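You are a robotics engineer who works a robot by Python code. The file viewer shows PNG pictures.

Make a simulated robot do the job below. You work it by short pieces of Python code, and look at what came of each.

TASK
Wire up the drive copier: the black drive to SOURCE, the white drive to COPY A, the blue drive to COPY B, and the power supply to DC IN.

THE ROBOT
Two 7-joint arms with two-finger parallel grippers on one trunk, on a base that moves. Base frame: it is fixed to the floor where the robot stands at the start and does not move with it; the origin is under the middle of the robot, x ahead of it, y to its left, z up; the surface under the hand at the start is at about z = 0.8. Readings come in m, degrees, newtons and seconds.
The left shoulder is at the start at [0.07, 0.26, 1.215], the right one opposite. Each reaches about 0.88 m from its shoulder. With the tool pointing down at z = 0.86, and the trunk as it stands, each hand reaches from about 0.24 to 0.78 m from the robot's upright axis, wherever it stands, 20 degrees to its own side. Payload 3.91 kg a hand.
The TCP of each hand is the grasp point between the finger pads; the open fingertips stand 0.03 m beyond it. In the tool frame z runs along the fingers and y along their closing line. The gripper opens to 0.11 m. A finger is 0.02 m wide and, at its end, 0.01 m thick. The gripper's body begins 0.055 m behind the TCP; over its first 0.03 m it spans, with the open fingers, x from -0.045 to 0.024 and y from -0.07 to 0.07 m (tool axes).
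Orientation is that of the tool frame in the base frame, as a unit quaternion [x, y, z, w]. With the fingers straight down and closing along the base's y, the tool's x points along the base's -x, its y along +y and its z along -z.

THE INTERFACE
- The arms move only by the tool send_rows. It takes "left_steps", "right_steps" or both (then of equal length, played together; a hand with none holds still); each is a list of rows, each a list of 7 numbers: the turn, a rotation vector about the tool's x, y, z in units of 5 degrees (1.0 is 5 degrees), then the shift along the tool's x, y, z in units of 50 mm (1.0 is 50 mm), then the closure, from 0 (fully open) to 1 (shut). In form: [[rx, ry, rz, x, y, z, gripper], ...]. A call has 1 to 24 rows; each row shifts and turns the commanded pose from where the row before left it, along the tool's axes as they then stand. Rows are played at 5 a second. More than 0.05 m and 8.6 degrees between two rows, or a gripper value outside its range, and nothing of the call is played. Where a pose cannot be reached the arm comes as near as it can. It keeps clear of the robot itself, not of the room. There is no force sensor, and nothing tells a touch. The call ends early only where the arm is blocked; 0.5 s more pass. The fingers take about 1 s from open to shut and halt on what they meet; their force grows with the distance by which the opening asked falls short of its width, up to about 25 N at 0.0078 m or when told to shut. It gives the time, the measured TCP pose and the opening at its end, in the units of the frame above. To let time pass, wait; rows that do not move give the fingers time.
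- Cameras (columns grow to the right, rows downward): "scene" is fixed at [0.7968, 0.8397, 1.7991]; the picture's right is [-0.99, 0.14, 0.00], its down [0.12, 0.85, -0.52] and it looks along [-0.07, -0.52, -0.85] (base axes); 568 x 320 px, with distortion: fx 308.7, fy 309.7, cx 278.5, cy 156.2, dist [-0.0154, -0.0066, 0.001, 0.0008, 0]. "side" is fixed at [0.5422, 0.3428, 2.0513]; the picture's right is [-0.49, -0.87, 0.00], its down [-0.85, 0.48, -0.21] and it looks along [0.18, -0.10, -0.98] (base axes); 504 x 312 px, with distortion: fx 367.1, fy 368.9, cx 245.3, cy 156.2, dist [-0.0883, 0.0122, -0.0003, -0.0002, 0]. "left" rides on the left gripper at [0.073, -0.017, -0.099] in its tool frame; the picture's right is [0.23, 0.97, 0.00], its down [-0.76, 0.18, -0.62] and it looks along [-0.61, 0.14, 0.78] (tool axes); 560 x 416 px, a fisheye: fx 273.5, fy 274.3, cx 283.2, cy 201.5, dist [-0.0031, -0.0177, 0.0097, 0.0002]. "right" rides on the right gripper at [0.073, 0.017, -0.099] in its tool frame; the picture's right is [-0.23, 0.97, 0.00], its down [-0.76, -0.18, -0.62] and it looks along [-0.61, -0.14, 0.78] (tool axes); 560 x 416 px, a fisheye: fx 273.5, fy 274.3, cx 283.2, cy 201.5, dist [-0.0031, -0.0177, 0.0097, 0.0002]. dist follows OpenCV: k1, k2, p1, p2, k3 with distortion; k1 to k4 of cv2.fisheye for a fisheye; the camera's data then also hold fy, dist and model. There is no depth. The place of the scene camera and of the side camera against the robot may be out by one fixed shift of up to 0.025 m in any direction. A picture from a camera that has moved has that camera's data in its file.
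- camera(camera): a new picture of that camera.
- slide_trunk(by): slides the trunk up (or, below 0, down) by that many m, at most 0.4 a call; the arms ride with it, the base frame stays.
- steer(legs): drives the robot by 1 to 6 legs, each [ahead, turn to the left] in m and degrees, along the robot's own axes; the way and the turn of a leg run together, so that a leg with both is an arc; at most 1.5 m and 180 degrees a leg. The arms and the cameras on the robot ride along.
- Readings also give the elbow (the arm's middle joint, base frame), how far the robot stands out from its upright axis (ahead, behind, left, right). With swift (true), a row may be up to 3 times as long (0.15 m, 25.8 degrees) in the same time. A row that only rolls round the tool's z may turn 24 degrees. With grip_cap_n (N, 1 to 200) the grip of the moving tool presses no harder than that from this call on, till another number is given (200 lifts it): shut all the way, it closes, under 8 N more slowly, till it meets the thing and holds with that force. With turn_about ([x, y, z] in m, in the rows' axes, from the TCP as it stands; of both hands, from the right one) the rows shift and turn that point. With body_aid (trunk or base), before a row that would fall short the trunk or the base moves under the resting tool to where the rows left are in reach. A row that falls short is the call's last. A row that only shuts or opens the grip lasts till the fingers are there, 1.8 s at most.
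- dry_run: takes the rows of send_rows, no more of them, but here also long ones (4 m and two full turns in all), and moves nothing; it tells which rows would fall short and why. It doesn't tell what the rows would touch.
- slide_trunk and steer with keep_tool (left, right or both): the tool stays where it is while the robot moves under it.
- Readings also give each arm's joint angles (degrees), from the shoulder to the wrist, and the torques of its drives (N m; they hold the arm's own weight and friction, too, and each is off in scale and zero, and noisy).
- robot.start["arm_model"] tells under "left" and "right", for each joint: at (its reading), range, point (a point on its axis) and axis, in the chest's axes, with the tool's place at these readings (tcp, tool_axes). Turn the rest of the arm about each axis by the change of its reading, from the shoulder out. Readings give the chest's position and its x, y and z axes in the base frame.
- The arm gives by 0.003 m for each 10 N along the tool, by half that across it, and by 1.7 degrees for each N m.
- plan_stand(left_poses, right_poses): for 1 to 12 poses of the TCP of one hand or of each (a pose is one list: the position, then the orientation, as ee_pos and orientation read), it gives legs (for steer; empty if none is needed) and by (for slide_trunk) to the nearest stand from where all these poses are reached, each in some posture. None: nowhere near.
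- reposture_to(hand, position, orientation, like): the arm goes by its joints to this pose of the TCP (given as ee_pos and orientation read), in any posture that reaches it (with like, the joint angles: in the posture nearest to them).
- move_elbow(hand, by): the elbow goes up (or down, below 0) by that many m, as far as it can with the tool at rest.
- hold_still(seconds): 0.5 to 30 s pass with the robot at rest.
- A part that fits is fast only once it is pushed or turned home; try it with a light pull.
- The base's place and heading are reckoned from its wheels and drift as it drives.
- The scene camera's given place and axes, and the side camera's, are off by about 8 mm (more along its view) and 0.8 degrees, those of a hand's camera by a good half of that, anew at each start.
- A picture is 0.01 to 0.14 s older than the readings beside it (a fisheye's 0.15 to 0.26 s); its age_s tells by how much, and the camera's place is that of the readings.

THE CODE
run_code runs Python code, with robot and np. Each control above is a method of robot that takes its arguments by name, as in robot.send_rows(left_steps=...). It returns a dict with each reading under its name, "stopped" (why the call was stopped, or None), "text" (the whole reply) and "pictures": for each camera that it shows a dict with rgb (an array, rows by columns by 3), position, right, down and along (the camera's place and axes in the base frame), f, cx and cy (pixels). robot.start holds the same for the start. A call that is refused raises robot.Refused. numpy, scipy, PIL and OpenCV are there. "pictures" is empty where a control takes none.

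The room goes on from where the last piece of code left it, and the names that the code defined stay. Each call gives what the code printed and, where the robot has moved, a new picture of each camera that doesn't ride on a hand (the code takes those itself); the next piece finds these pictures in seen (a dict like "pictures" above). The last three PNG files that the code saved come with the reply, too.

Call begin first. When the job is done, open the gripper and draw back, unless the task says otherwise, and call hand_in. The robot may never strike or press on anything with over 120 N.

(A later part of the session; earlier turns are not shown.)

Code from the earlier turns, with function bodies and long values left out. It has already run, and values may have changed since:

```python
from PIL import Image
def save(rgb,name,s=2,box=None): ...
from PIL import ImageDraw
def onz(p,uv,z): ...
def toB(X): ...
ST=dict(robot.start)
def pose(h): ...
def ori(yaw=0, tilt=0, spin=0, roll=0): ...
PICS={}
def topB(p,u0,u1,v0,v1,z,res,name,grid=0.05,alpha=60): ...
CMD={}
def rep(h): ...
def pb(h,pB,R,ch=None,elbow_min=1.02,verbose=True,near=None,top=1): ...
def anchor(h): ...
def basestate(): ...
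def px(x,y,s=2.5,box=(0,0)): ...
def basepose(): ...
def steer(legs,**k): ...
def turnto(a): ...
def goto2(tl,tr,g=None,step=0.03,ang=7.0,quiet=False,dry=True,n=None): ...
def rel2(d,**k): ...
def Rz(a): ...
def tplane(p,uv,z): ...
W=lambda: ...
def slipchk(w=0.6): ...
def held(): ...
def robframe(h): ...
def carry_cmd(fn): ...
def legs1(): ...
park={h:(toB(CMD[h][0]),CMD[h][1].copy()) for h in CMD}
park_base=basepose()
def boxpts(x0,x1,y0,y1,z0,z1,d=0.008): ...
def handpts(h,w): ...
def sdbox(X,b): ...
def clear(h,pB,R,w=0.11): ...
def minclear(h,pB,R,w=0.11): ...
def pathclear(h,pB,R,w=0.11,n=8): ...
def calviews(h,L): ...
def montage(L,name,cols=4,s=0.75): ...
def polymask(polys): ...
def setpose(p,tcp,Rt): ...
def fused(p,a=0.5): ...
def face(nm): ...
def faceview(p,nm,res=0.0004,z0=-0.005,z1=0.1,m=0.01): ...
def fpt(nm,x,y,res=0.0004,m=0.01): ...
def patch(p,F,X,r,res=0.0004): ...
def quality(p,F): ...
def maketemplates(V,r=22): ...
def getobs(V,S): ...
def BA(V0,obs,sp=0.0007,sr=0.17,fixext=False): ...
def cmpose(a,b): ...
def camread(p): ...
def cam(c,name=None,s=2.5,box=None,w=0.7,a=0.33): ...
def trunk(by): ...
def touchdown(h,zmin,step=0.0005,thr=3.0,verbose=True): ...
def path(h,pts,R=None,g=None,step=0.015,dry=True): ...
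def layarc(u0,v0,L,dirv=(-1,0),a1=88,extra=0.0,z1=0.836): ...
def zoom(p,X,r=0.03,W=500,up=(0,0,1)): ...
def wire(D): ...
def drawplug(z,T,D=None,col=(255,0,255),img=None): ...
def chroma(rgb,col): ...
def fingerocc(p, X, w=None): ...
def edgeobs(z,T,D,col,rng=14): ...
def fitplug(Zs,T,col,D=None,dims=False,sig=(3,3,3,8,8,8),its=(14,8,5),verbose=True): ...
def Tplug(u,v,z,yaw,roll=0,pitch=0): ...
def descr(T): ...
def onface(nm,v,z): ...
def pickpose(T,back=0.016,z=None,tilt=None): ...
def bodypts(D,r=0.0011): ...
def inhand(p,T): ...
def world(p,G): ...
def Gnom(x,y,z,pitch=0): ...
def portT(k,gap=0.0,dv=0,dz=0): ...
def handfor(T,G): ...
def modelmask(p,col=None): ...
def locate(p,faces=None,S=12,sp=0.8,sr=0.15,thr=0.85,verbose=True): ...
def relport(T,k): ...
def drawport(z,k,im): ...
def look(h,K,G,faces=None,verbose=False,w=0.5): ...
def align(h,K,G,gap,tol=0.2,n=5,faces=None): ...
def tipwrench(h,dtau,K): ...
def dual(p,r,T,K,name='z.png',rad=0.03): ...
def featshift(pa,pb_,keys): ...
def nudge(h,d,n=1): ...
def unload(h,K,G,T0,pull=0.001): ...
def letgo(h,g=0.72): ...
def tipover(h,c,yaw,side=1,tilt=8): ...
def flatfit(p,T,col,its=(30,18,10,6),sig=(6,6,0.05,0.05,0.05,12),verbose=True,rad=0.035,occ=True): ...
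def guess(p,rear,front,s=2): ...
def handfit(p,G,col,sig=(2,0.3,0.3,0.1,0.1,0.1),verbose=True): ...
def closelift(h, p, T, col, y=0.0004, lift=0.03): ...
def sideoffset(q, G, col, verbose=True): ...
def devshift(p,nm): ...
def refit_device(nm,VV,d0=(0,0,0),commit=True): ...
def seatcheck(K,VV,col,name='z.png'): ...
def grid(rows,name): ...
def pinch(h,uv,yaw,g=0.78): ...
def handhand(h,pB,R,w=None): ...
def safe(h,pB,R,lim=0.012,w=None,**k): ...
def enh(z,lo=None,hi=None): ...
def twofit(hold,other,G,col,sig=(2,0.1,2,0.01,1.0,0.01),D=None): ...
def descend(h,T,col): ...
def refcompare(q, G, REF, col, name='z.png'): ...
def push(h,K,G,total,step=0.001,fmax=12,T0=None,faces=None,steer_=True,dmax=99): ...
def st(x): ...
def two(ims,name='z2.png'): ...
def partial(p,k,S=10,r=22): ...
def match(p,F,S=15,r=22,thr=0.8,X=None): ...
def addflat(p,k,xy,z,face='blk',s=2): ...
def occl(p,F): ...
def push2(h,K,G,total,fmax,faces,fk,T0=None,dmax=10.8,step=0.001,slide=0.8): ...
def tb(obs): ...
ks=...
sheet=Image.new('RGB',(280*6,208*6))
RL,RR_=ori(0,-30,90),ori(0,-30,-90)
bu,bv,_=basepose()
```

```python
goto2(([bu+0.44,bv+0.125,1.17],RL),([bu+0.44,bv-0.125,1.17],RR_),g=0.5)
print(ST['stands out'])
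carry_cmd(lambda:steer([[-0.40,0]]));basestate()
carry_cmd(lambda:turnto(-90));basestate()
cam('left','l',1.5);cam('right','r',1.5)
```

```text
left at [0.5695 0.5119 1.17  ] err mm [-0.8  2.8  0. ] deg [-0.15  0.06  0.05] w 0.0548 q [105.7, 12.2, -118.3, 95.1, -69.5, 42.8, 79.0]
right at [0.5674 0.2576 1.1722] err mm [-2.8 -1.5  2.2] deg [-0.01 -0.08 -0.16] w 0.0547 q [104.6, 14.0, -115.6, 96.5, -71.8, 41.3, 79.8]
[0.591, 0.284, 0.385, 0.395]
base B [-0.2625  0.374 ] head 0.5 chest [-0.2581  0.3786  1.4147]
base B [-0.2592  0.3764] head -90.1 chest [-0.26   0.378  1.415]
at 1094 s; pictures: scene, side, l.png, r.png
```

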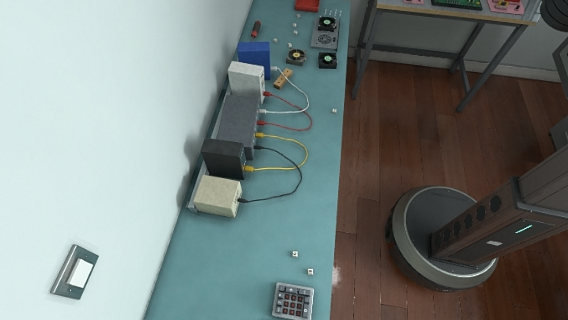

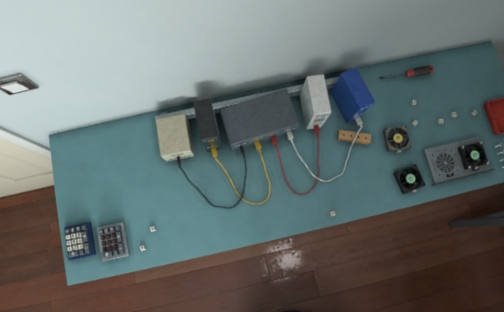

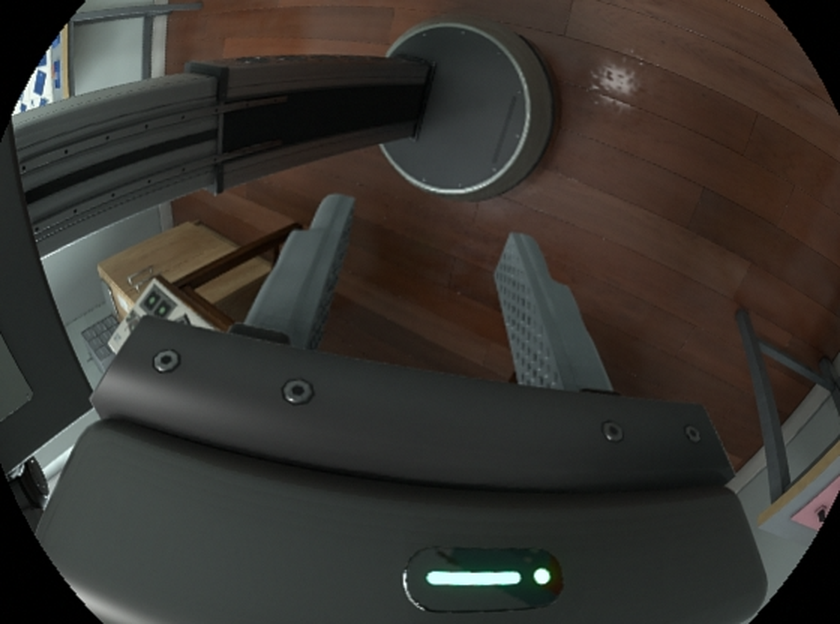

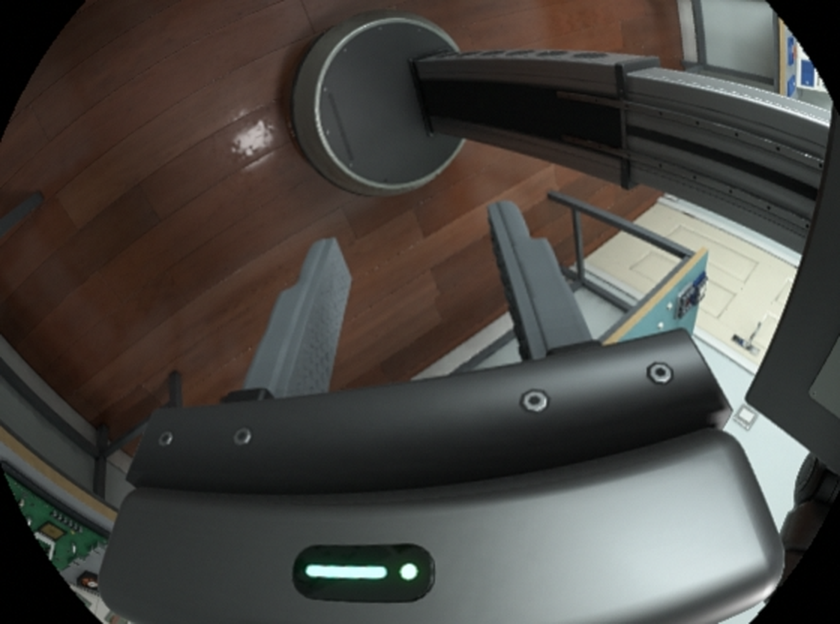

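```python
carry_cmd(lambda:steer([[-(0.915-basepose()[1]),0]]));basestate()
carry_cmd(lambda:turnto(-180));basestate()
carry_cmd(lambda:steer([[0.28,0]]));basestate()
pl=cam('left','l',2);pr=cam('right','r',2)
for hh in('left','right'): rep(hh)
```

```text
base B [-0.2569  0.9195] head -89.5 chest [-0.2601  0.919   1.4141]
base B [-0.2568  0.9199] head 180.5 chest [-0.2601  0.9164  1.4156]
base B [-0.5355  0.9128] head 180.7 chest [-0.534   0.9131  1.4139]
left at [-0.9735  0.7867  1.1699] err mm [ 1.5  0.4 -0.1] deg [ 0.13 -0.04 -0.06] w 0.0548 q [105.5, 12.2, -118.2, 95.0, -69.6, 42.7, 79.0]
right at [-0.9713  1.0392  1.1706] err mm [4.6 3.  0.6] deg [-0.03  0.25 -0.27] w 0.0547 q [104.5, 14.1, -115.5, 96.5, -71.8, 41.1, 79.9]
at 1106 s; pictures: scene, side, l.png, r.png
```

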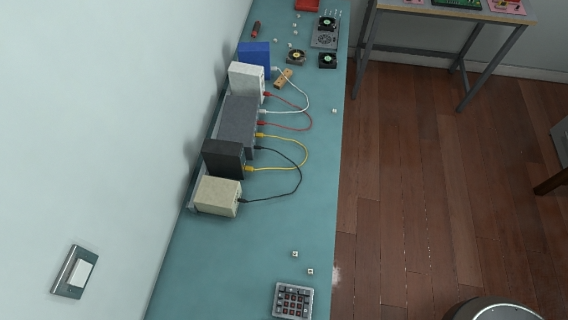

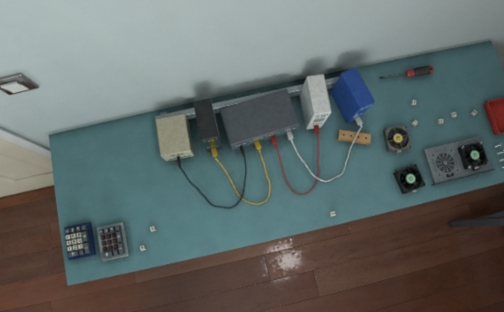

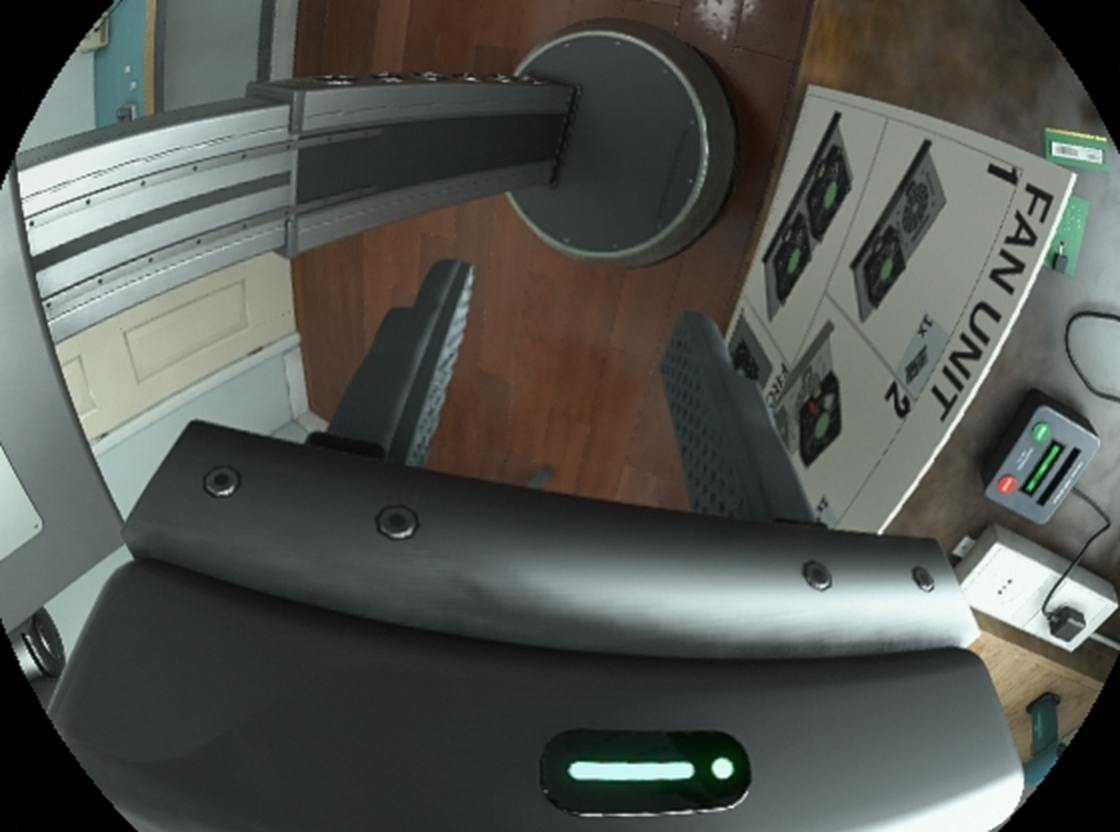

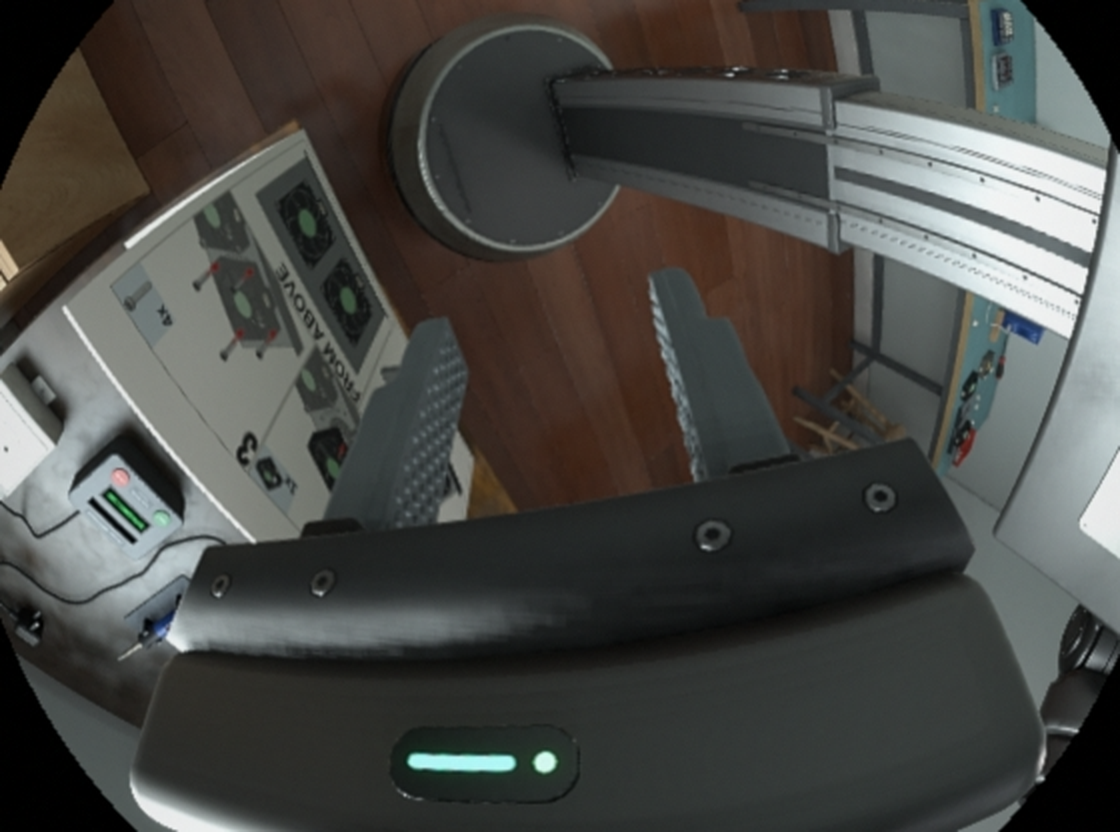

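```python
a=toB(onz(pl,px(1075,175,2),1.0115));b=toB(onz(pr,px(63,307,2),1.0115))
c=toB(onz(pl,px(808,86,2),0.7525));d=toB(onz(pr,px(304,131,2),0.7525))
print('ridge',a,b,np.linalg.norm(a-b),'front',c,d,np.linalg.norm(c-d))
print(toB(onz(pl,px(880,531,2),1.0115)),toB(onz(pr,px(254,540,2),1.0115)))
print('yaw',np.degrees(np.arctan2(*(a-b)[[1,0]]))-90,np.degrees(np.arctan2(*(c-d)[[1,0]]))-90, 'park yaw',np.degrees(np.arctan2(*(park['left'][0]-park['right'][0])[[1,0]]))-90)
print(toB(onz(pl,px(814,5,2),0.7505)),toB(onz(pl,px(727,320,2),0.7505)),toB(onz(pr,px(297,122,2),0.7505)))
```

```text
ridge [-1.1046  0.6769  1.0115] [-1.131   1.0948  1.0115] 0.41872768095268875 front [-0.9514  0.6881  0.7525] [-0.9792  1.1024  0.7525] 0.41527682013814843
[-1.1169  0.8876  1.0115] [-1.1195  0.9263  1.0115]
yaw -176.38820969835413 -176.15831810158218 park yaw -177.73629489229296
[-0.9333  0.6121  0.7505] [-0.9615  0.932   0.7505] [-0.9821  1.113   0.7505]
at 1106 s; pictures: none, as the robot has not moved
```

```python
carry_cmd(lambda:steer([[0.105,0]]));carry_cmd(lambda:turnto(183.7));basestate()
for hh in('left','right'): anchor(hh)
def cardposes(ridge,yaw,down,half=0.115,back=0):
    Rl=Rz(yaw)@ori(0,-30,90);Rr=Rz(yaw)@ori(0,-30,-90)
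    lat=np.array([-np.sin(np.radians(yaw)),np.cos(np.radians(yaw)),0]);dn=toB(Rl[:,2])
    return (np.array(ridge)+lat*half+dn*down,Rl),(np.array(ridge)-lat*half+dn*down,Rr)
RIDGE=(a+b)/2;CY=183.7
print(cardposes(RIDGE,CY,0.022))
tl,tr=cardposes(RIDGE,CY,-0.07)
goto2(tl,tr,g=0.5)
pl=cam('left','l',2);pr=cam('right','r',2)
```

```text
base B [-0.6424  0.9138] head 183.6 chest [-0.6429  0.9118  1.4143]
left at [-1.0702  0.7616  1.1694] err mm [ 1.   1.  -0.4] deg [-0.18 -0.01  0.05] w 0.0548 q [106.3, 12.2, -119.4, 95.8, -67.9, 43.0, 79.8]
right at [-1.0847  1.0158  1.1709] err mm [-1.2  0.2 -0.9] deg [ 0.02 -0.02 -0.09] w 0.0547 q [107.0, 13.2, -119.7, 97.3, -66.9, 42.9, 81.4]
((array([-1.0994,  0.7718,  0.9924]), array([[-0.2233, -0.8442,  0.4874],
       [-0.9748,  0.1933, -0.1116],
       [ 0.    , -0.5   , -0.866 ]])), (array([-1.1143,  1.0014,  0.9924]), array([[ 0.2233,  0.8442,  0.4874],
       [ 0.9748, -0.1933, -0.1116],
       [ 0.    ,  0.5   , -0.866 ]])))
left at [-1.1454  0.7697  1.0705] err mm [-0.1  0.9 -1.6] deg [-0.1  -0.03  0.1 ] w 0.0548 q [95.3, -0.8, -132.8, 64.9, -65.9, 49.6, 62.9]
right at [-1.162   0.999   1.0723] err mm [-1.8  0.6  0.2] deg [-0.09 -0.13 -0.16] w 0.0547 q [95.7, -0.7, -134.0, 64.9, -65.1, 50.5, 62.6]
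at 1114 s; pictures: scene, side, l.png, r.png
```

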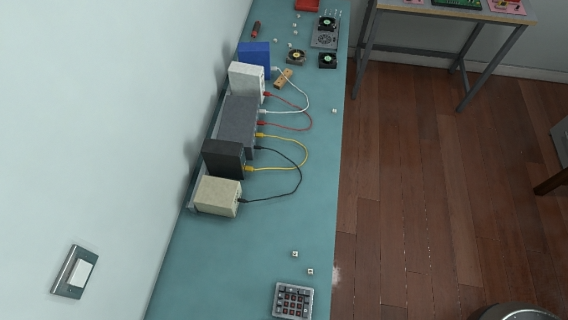

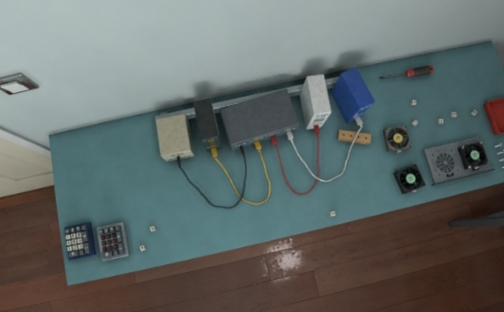

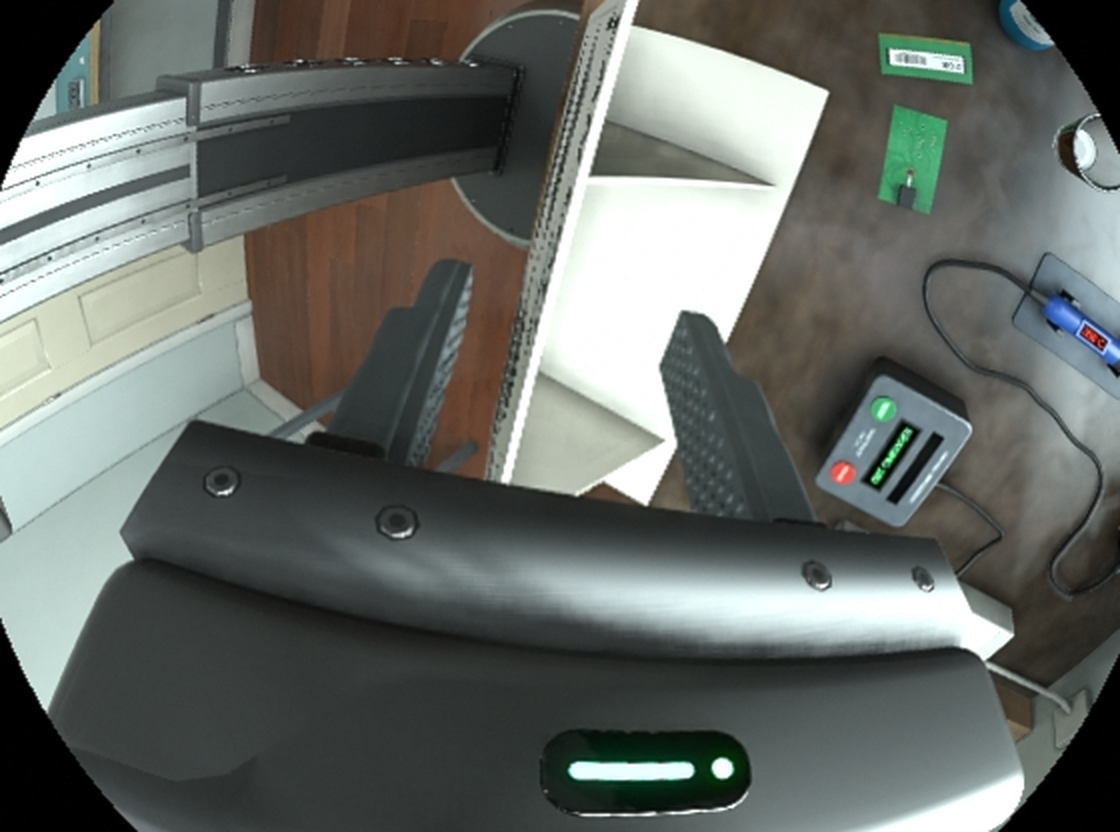

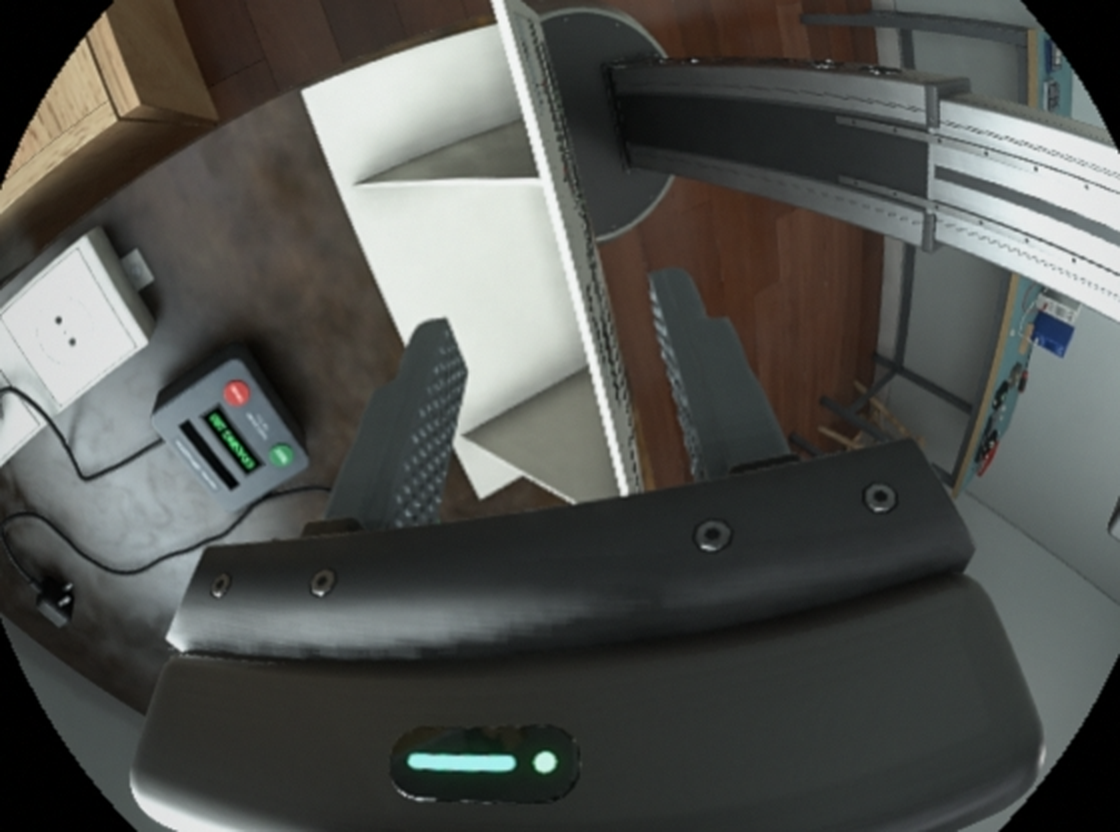

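```python
for p_,pts in((pl,[(632,5),(584,150),(540,320),(506,478)]),(pr,[(497,5),(545,165),(590,345),(623,490)])):
    print([tplane(p_,px(*x,2),0.07).round(4) for x in pts])
    print([toB(onz(p_,px(*x,2),1.0115)).round(4) for x in pts])
```

```text
[array([ 0.0855, -0.002 ,  0.07  ]), array([ 0.0374, -0.0043,  0.07  ]), array([-0.0249, -0.0046,  0.07  ]), array([-0.1061, -0.0033,  0.07  ])]
[array([-1.1028,  0.6859,  1.0115]), array([-1.1035,  0.7345,  1.0115]), array([-1.1073,  0.7975,  1.0115]), array([-1.1142,  0.8787,  1.0115])]
[array([0.0881, 0.0045, 0.07  ]), array([0.0345, 0.0057, 0.07  ]), array([-0.0348,  0.0054,  0.07  ]), array([-0.1158,  0.0045,  0.07  ])]
[array([-1.126 ,  1.0888,  1.0115]), array([-1.1212,  1.0343,  1.0115]), array([-1.1171,  0.9636,  1.0115]), array([-1.1129,  0.8813,  1.0115])]
at 1114 s; pictures: none, as the robot has not moved
```

```python
tl,tr=cardposes(RIDGE,CY,-0.07)
ol=toB(tl[1][:,1])*(-0.0045);orr=toB(tr[1][:,1])*(0.006)
print(ol,orr)
goto2((tl[0]+ol,None),(tr[0]+orr,None),quiet=True)
tl,tr=cardposes(RIDGE,CY,0.022)
goto2((tl[0]+ol,None),(tr[0]+orr,None),step=0.012)
pl=cam('left');pr=cam('right')
im=np.vstack([np.hstack([pl['rgb'],PICS['park_l']['rgb']]),np.hstack([pr['rgb'],PICS['park_r']['rgb']])])
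Image.fromarray(im).resize((1680,1248),Image.BICUBIC).save('z.png')
```

```text
[0.0039 0.0003 0.0022] [0.0052 0.0003 0.003 ]
left at [-1.0971  0.7721  0.9957] err mm [-1.6  0.1  1. ] deg [0.12 0.09 0.16] w 0.0548 q [86.7, 3.1, -128.5, 72.0, -62.3, 36.3, 69.0]
right at [-1.1102  1.0014  0.9956] err mm [-1.1 -0.3  0.2] deg [-0.07 -0.14 -0.25] w 0.0547 q [87.1, 3.5, -129.2, 72.6, -61.6, 36.7, 69.0]
at 1119 s; pictures: scene, side, z.png
```

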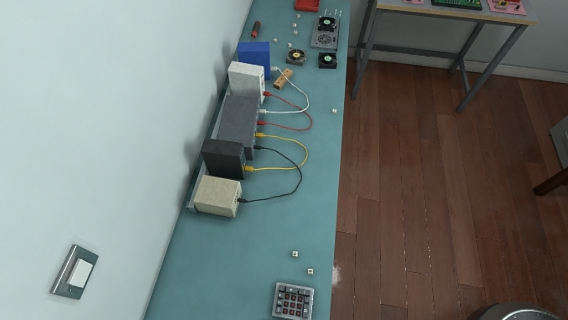

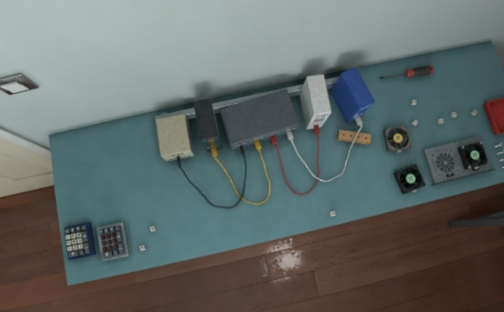

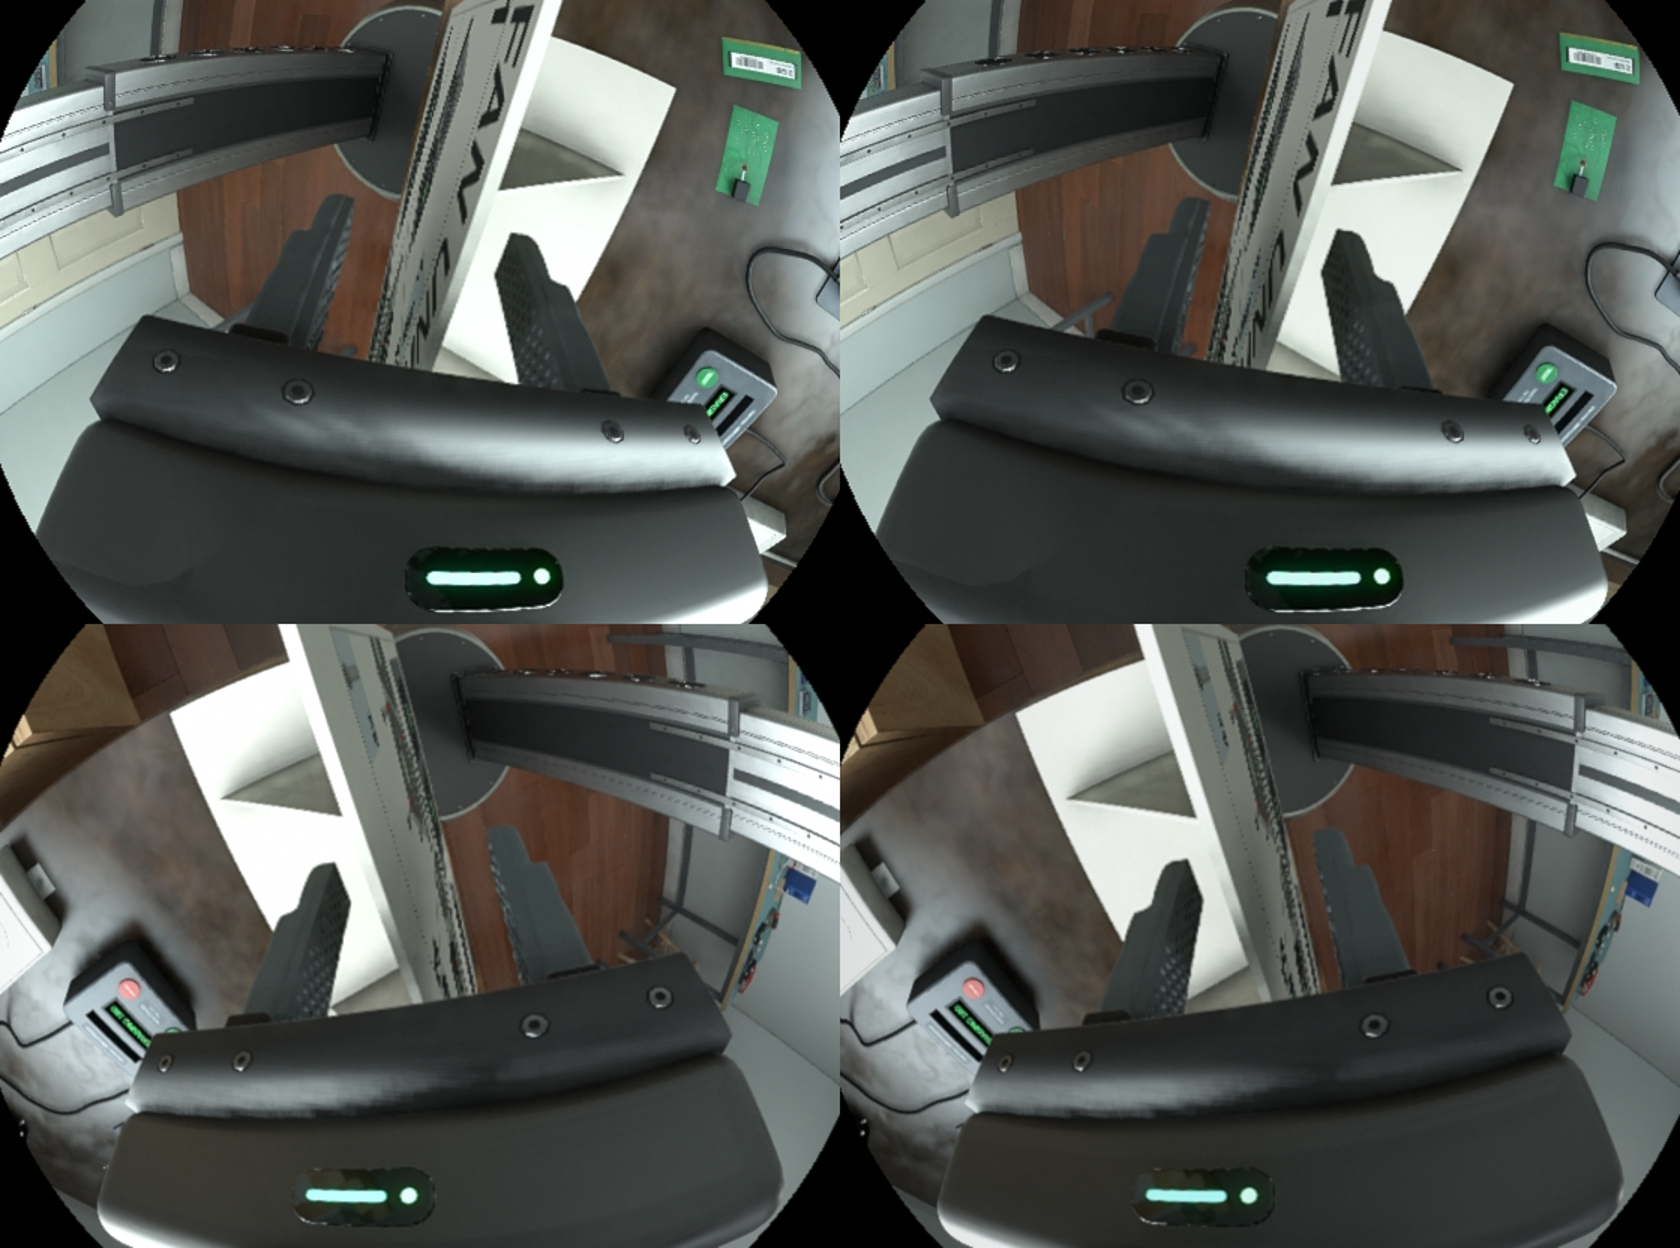

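```python
dn=toB(tl[1][:,2])
goto2((tl[0]+ol+toB(tl[1][:,1])*0.001+dn*0.002,None),(tr[0]+orr-toB(tr[1][:,1])*0.0018+dn*0.002,None),quiet=True)
rel2(np.zeros(3),g=0.85,n=4,quiet=True,dry=False)
rel2(np.zeros(3),g=1.0,n=5,quiet=False,dry=False);print(W());held()
CARD0=(cam('left'),cam('right'))
ZT=np.mean([pose(hh)[0][2] for hh in CMD]);print('tcp z on the table',ZT,ZT-0.7505)
rel2(np.array([0,0,0.03]),step=0.005);print(W());held()
pl=cam('left');pr=cam('right')
im=np.vstack([np.hstack([pl['rgb'],CARD0[0]['rgb']]),np.hstack([pr['rgb'],CARD0[1]['rgb']])])
Image.fromarray(im).resize((1680,1248),Image.BICUBIC).save('z.png')
```

```text
left at [-1.0961  0.7718  0.9908] err mm [-0.7 -0.3 -1.7] deg [ 0.01  0.07 -0.04] w 0.0029 q [86.4, 2.9, -128.6, 71.6, -62.2, 36.3, 68.7]
right at [-1.1109  1.001   0.992 ] err mm [-1.2 -0.7 -0.8] deg [-0.1   0.05 -0.23] w 0.0025 q [86.8, 3.3, -129.3, 72.2, -61.5, 36.6, 68.8]
(0.0029, 0.0025)
tcp z on the table 0.9914000000000001 0.24090000000000011
left at [-1.0943  0.7724  1.0222] err mm [ 1.1  0.3 -0.3] deg [ 0.01  0.07 -0.04] w 0.0029 q [89.5, 4.4, -126.4, 75.6, -64.2, 36.5, 70.1]
right at [-1.1107  1.0017  1.022 ] err mm [-1.   0.1 -0.8] deg [-0.2   0.11 -0.26] w 0.0025 q [89.9, 5.1, -127.0, 76.5, -63.3, 36.6, 70.4]
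(0.0029, 0.0025)
at 1127 s; pictures: scene, side, z.png
```

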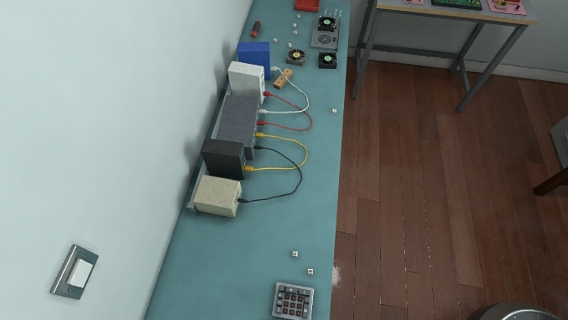

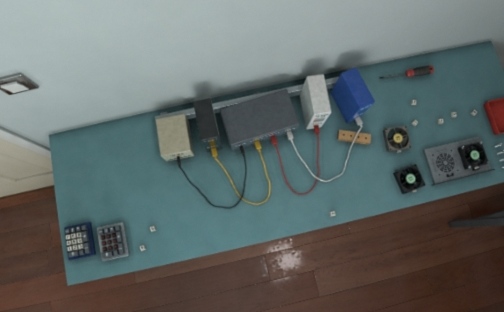

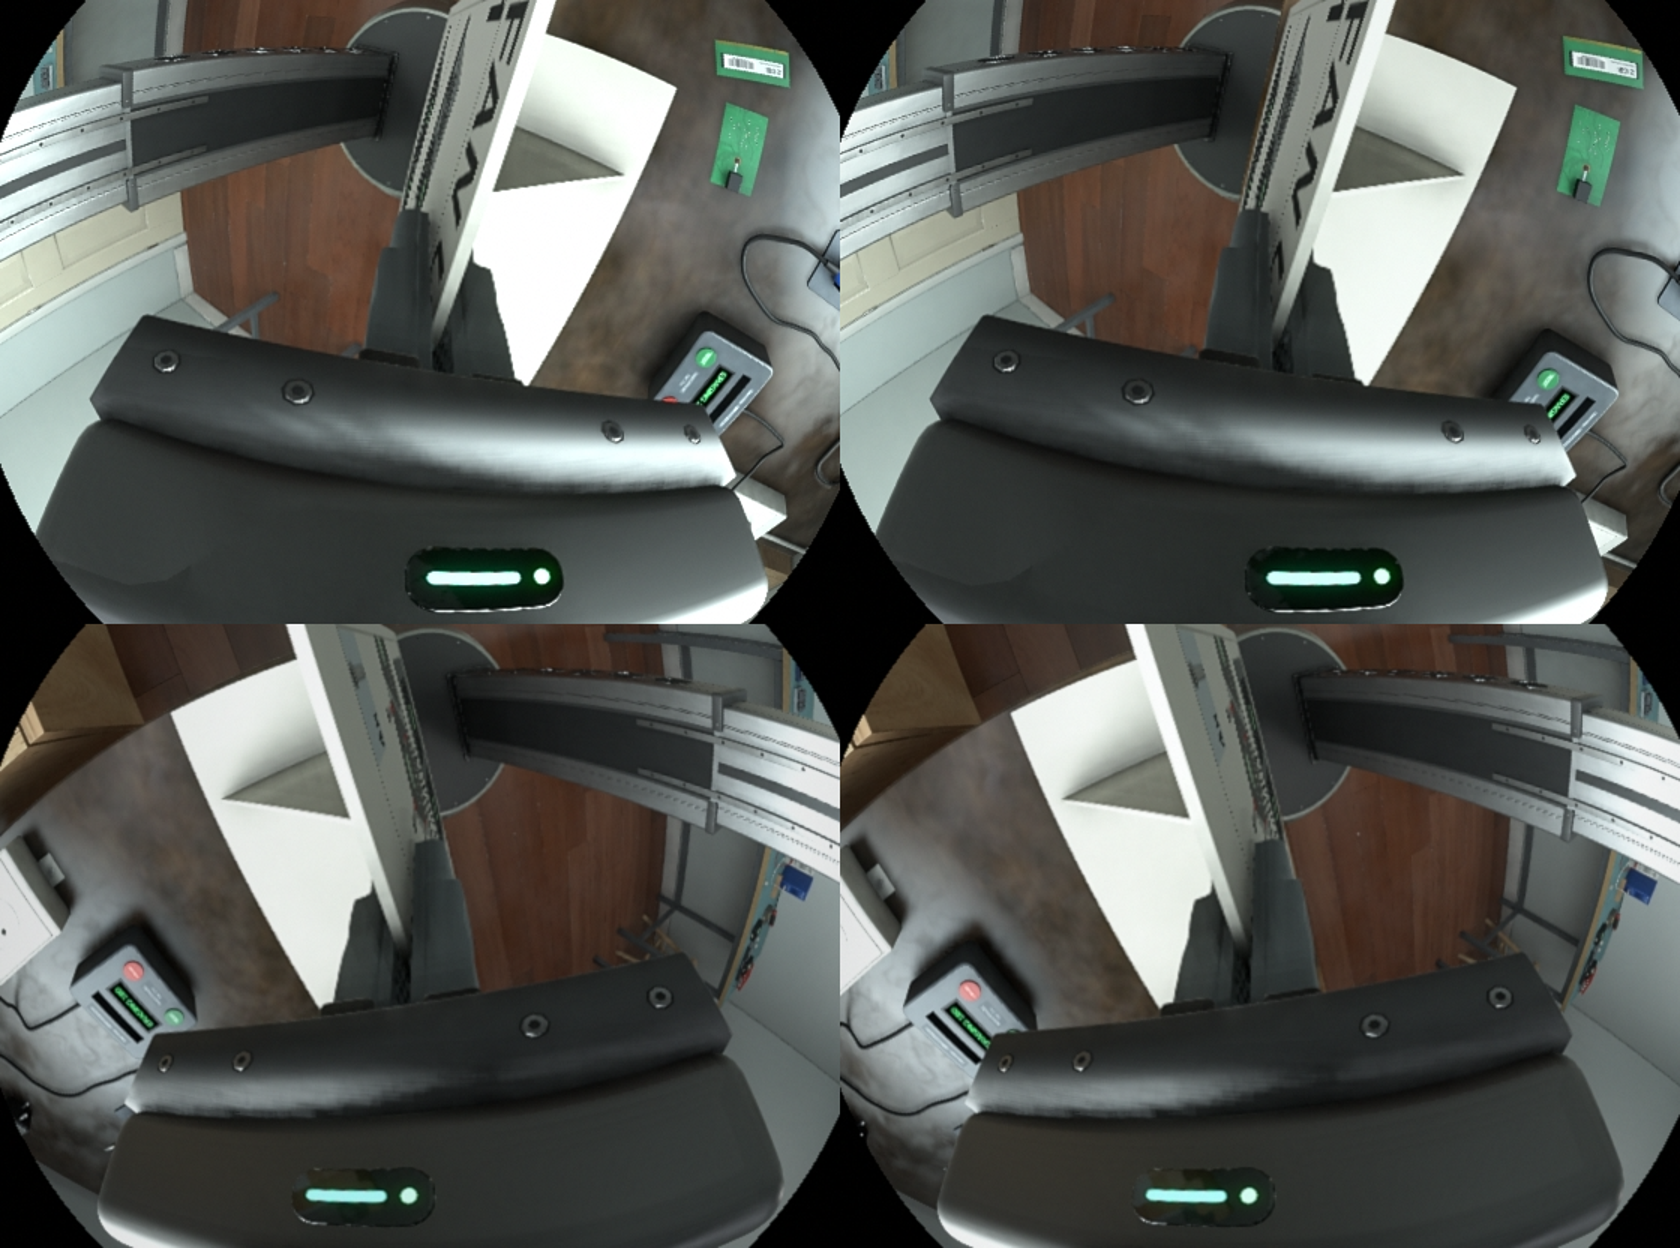

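```python
fw=np.array([np.cos(np.radians(CY)),np.sin(np.radians(CY)),0])
rel2(np.array([0,0,0.10])-fw*0.04,step=0.012);held()
carry_cmd(lambda:steer([[-0.385,0]]));basestate();held()
carry_cmd(lambda:turnto(-90));basestate();held()
carry_cmd(lambda:steer([[basepose()[1]-0.43,0]]));basestate();held()
carry_cmd(lambda:turnto(0));basestate();held()
carry_cmd(lambda:steer([[0.22,0]]));basestate();held();print(W())
pl=cam('left');pr=cam('right')
im=np.vstack([np.hstack([pl['rgb'],CARD0[0]['rgb']]),np.hstack([pr['rgb'],CARD0[1]['rgb']])])
Image.fromarray(im).resize((1680,1248),Image.BICUBIC).save('z.png')
```

```text
left at [-1.0557  0.7751  1.1221] err mm [-0.2  0.4 -0.4] deg [-0.03 -0.04 -0.14] w 0.0029 q [98.6, 12.0, -115.5, 96.1, -69.6, 35.6, 82.1]
right at [-1.0697  1.0047  1.1224] err mm [ 0.   0.4 -0.4] deg [-0.38 -0.1  -0.07] w 0.0025 q [99.1, 12.6, -116.4, 96.7, -68.6, 35.8, 81.9]
base B [-0.2562  0.9375] head 183.2 chest [-0.2577  0.9367  1.4121]
base B [-0.2562  0.9367] head -90.5 chest [-0.2546  0.9358  1.4136]
base B [-0.2554  0.4422] head -90.30000000000001 chest [-0.2571  0.4403  1.413 ]
base B [-0.2574  0.4396] head -0.6999999999999993 chest [-0.2559  0.4409  1.4134]
base B [-0.0382  0.4367] head -0.6999999999999993 chest [-0.035   0.4383  1.4133]
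(0.0029, 0.0025)
at 1148 s; pictures: scene, side, z.png
```

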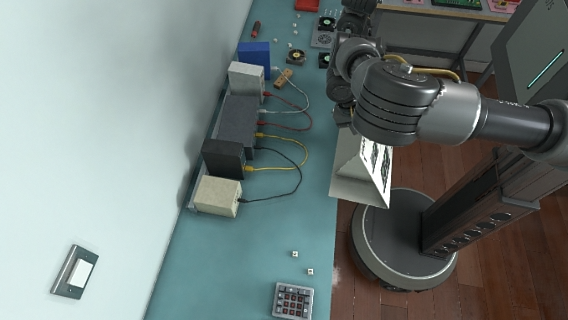

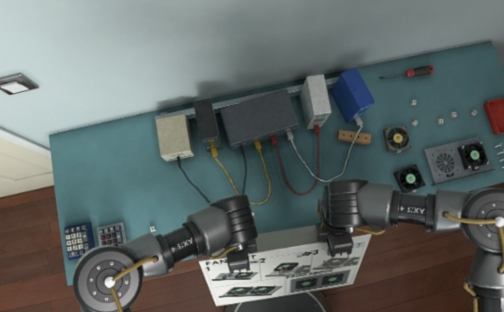

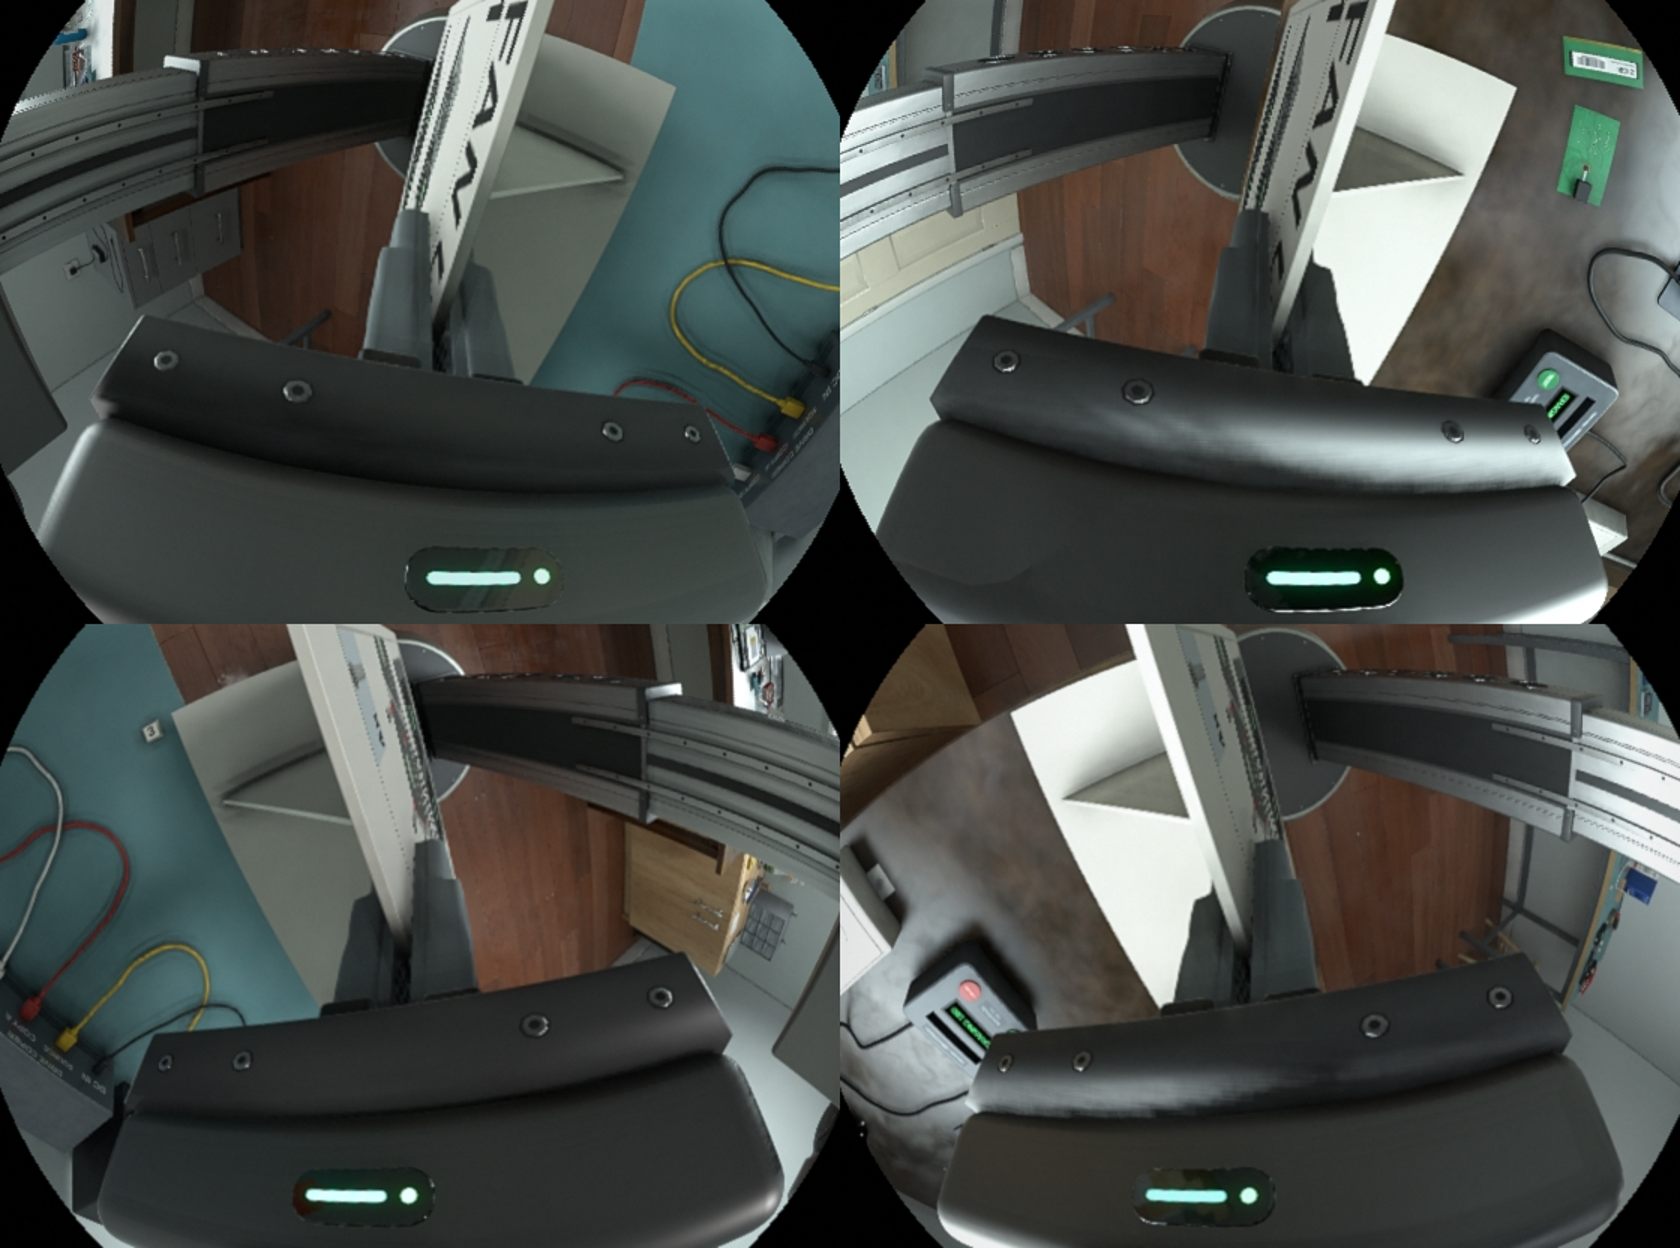

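```python
def P(p,x,y,z,s=1.5,oy=0): return toB(onz(p,px(x,y-oy,s),z)).round(4)
zb=np.mean([pose(hh)[0][2] for hh in CMD])-0.2409+0.003;print('plate top z',zb)
print('edge',P(pl,645,2,0.8),P(pl,630,62,0.8),P(pr,150,626,0.8,oy=624),P(pr,178,705,0.8,oy=624))
print('keycap',P(pr,151,731,0.812,oy=624))
print('rear corners',P(pl,676,88,zb),P(pr,171,714,zb,oy=624))
print('yellow S',P(pl,792,408,0.846),P(pr,67,1039,0.846,oy=624),'red A',P(pl,763,442,0.846),P(pr,30,1007,0.846,oy=624))
print('apex',P(pl,719,235,0.802),P(pl,671,305,0.802),P(pr,128,868,0.802,oy=624),P(pr,208,978,0.802,oy=624))
for hh in CMD: rep(hh)
S=seen['side']
topB(S,0.10,0.80,-0.05,0.85,zb-0.002,0.0008,'t1',0.05)
```

```text
plate top z 0.8855500000000001
edge [0.3889 0.7163 0.8   ] [0.3931 0.6514 0.8   ] [0.4305 0.1228 0.8   ] [0.4304 0.2119 0.8   ]
keycap [0.4622 0.223  0.812 ]
rear corners [0.4372 0.6406 0.8856] [0.4344 0.222  0.8856]
yellow S [0.7221 0.4382 0.846 ] [0.7219 0.4372 0.846 ] red A [0.7273 0.3815 0.846 ] [0.73   0.3795 0.846 ]
apex [0.5415 0.5383 0.802 ] [0.5351 0.4452 0.802 ] [0.5464 0.3312 0.802 ] [0.5395 0.4923 0.802 ]
left at [0.3829 0.5479 1.1231] err mm [-1.2  3.5  0.6] deg [0.01 0.   0.27] w 0.0029 q [98.5, 12.2, -115.4, 96.3, -69.6, 35.5, 82.3]
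right at [0.3816 0.3171 1.1238] err mm [0.5 2.7 1. ] deg [0.01 0.   0.27] w 0.0025 q [99.1, 12.3, -116.5, 96.3, -68.9, 36.0, 81.5]
at 1148 s; pictures: t1.png
```

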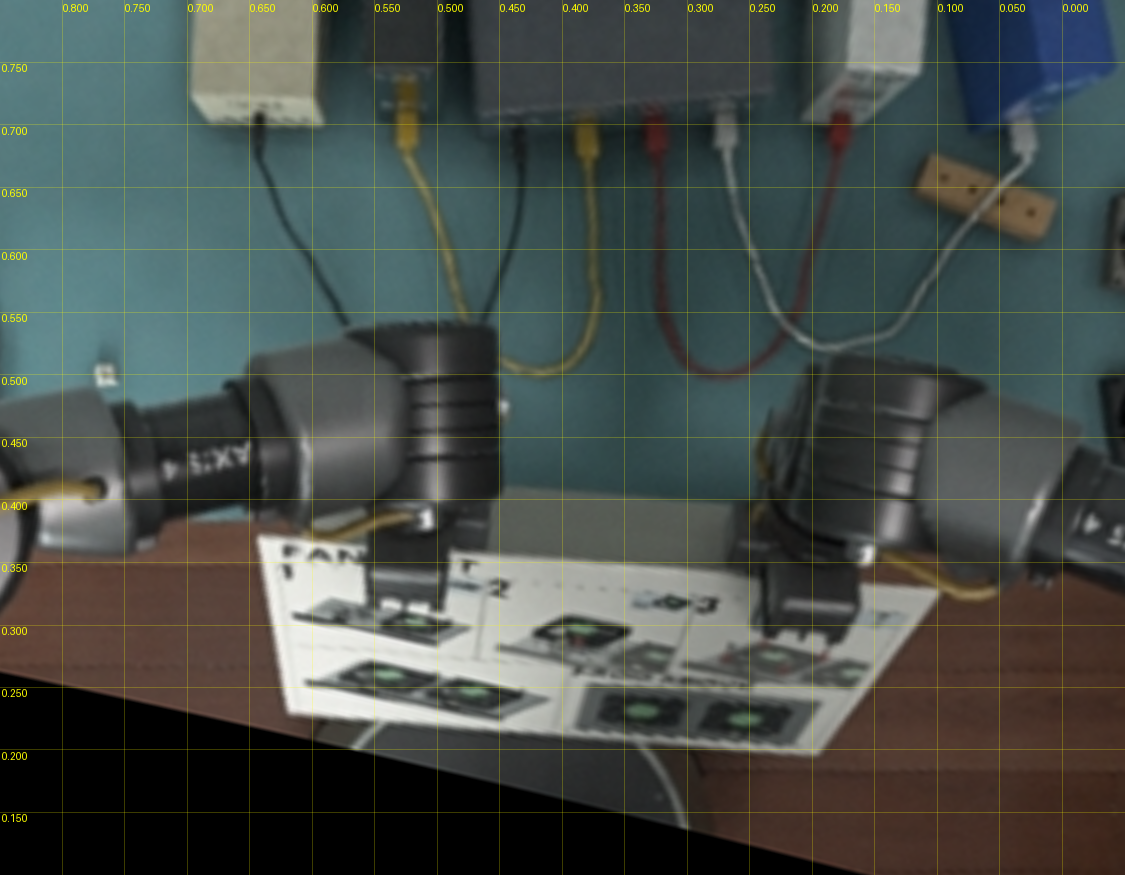

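```python
FR=dict(o=np.array([0.2408,0.4326]),f=np.array([0.2125,0.4075]),a=4.2)
def r2(a): a=np.radians(a);return np.array([[np.cos(a),-np.sin(a)],[np.sin(a),np.cos(a)]])
def tofix(x): return FR['f']+r2(-FR['a'])@(np.asarray(x)[:2]-FR['o'])
def toodo(x): return FR['o']+r2(FR['a'])@(np.asarray(x)[:2]-FR['f'])
rel2(np.array([-0.07,0,0]),step=0.012,quiet=True);held()
tgt=toodo([0.115,0.39]);bu,bv,_=basepose();d=tgt-[bu,bv];print(tgt,d)
carry_cmd(lambda:turnto(np.degrees(np.arctan2(d[1],d[0]))));carry_cmd(lambda:steer([[np.linalg.norm(d),0]]));carry_cmd(lambda:turnto(4.2));basestate();held()
print(tofix(basepose()[:2]))
for hh in CMD: rep(hh)
pl=cam('left','l',1.5);pr=cam('right','r',1.5)
S=robot.camera(camera='side')['pictures']['side']
topB(S,0.15,0.85,-0.05,0.85,zb-0.002,0.0008,'t1',0.05)
```

```text
[0.1448 0.408 ] [ 0.1833 -0.0286]
base B [0.1432 0.4107] head 3.900000000000002 chest [0.144  0.412  1.4141]
[0.1136 0.3928]
left at [0.4848 0.5471 1.1221] err mm [-1.2  0.7 -0.4] deg [-0.04 -0.08  0.17] w 0.0029 q [95.7, 16.3, -109.8, 113.1, -67.8, 27.9, 96.6]
right at [0.503  0.3177 1.1236] err mm [1.6 0.8 0.8] deg [0.09 0.11 0.14] w 0.0025 q [96.6, 16.6, -111.0, 113.1, -67.2, 28.4, 95.4]
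at 1157 s; pictures: scene, side, l.png, r.png, t1.png
```

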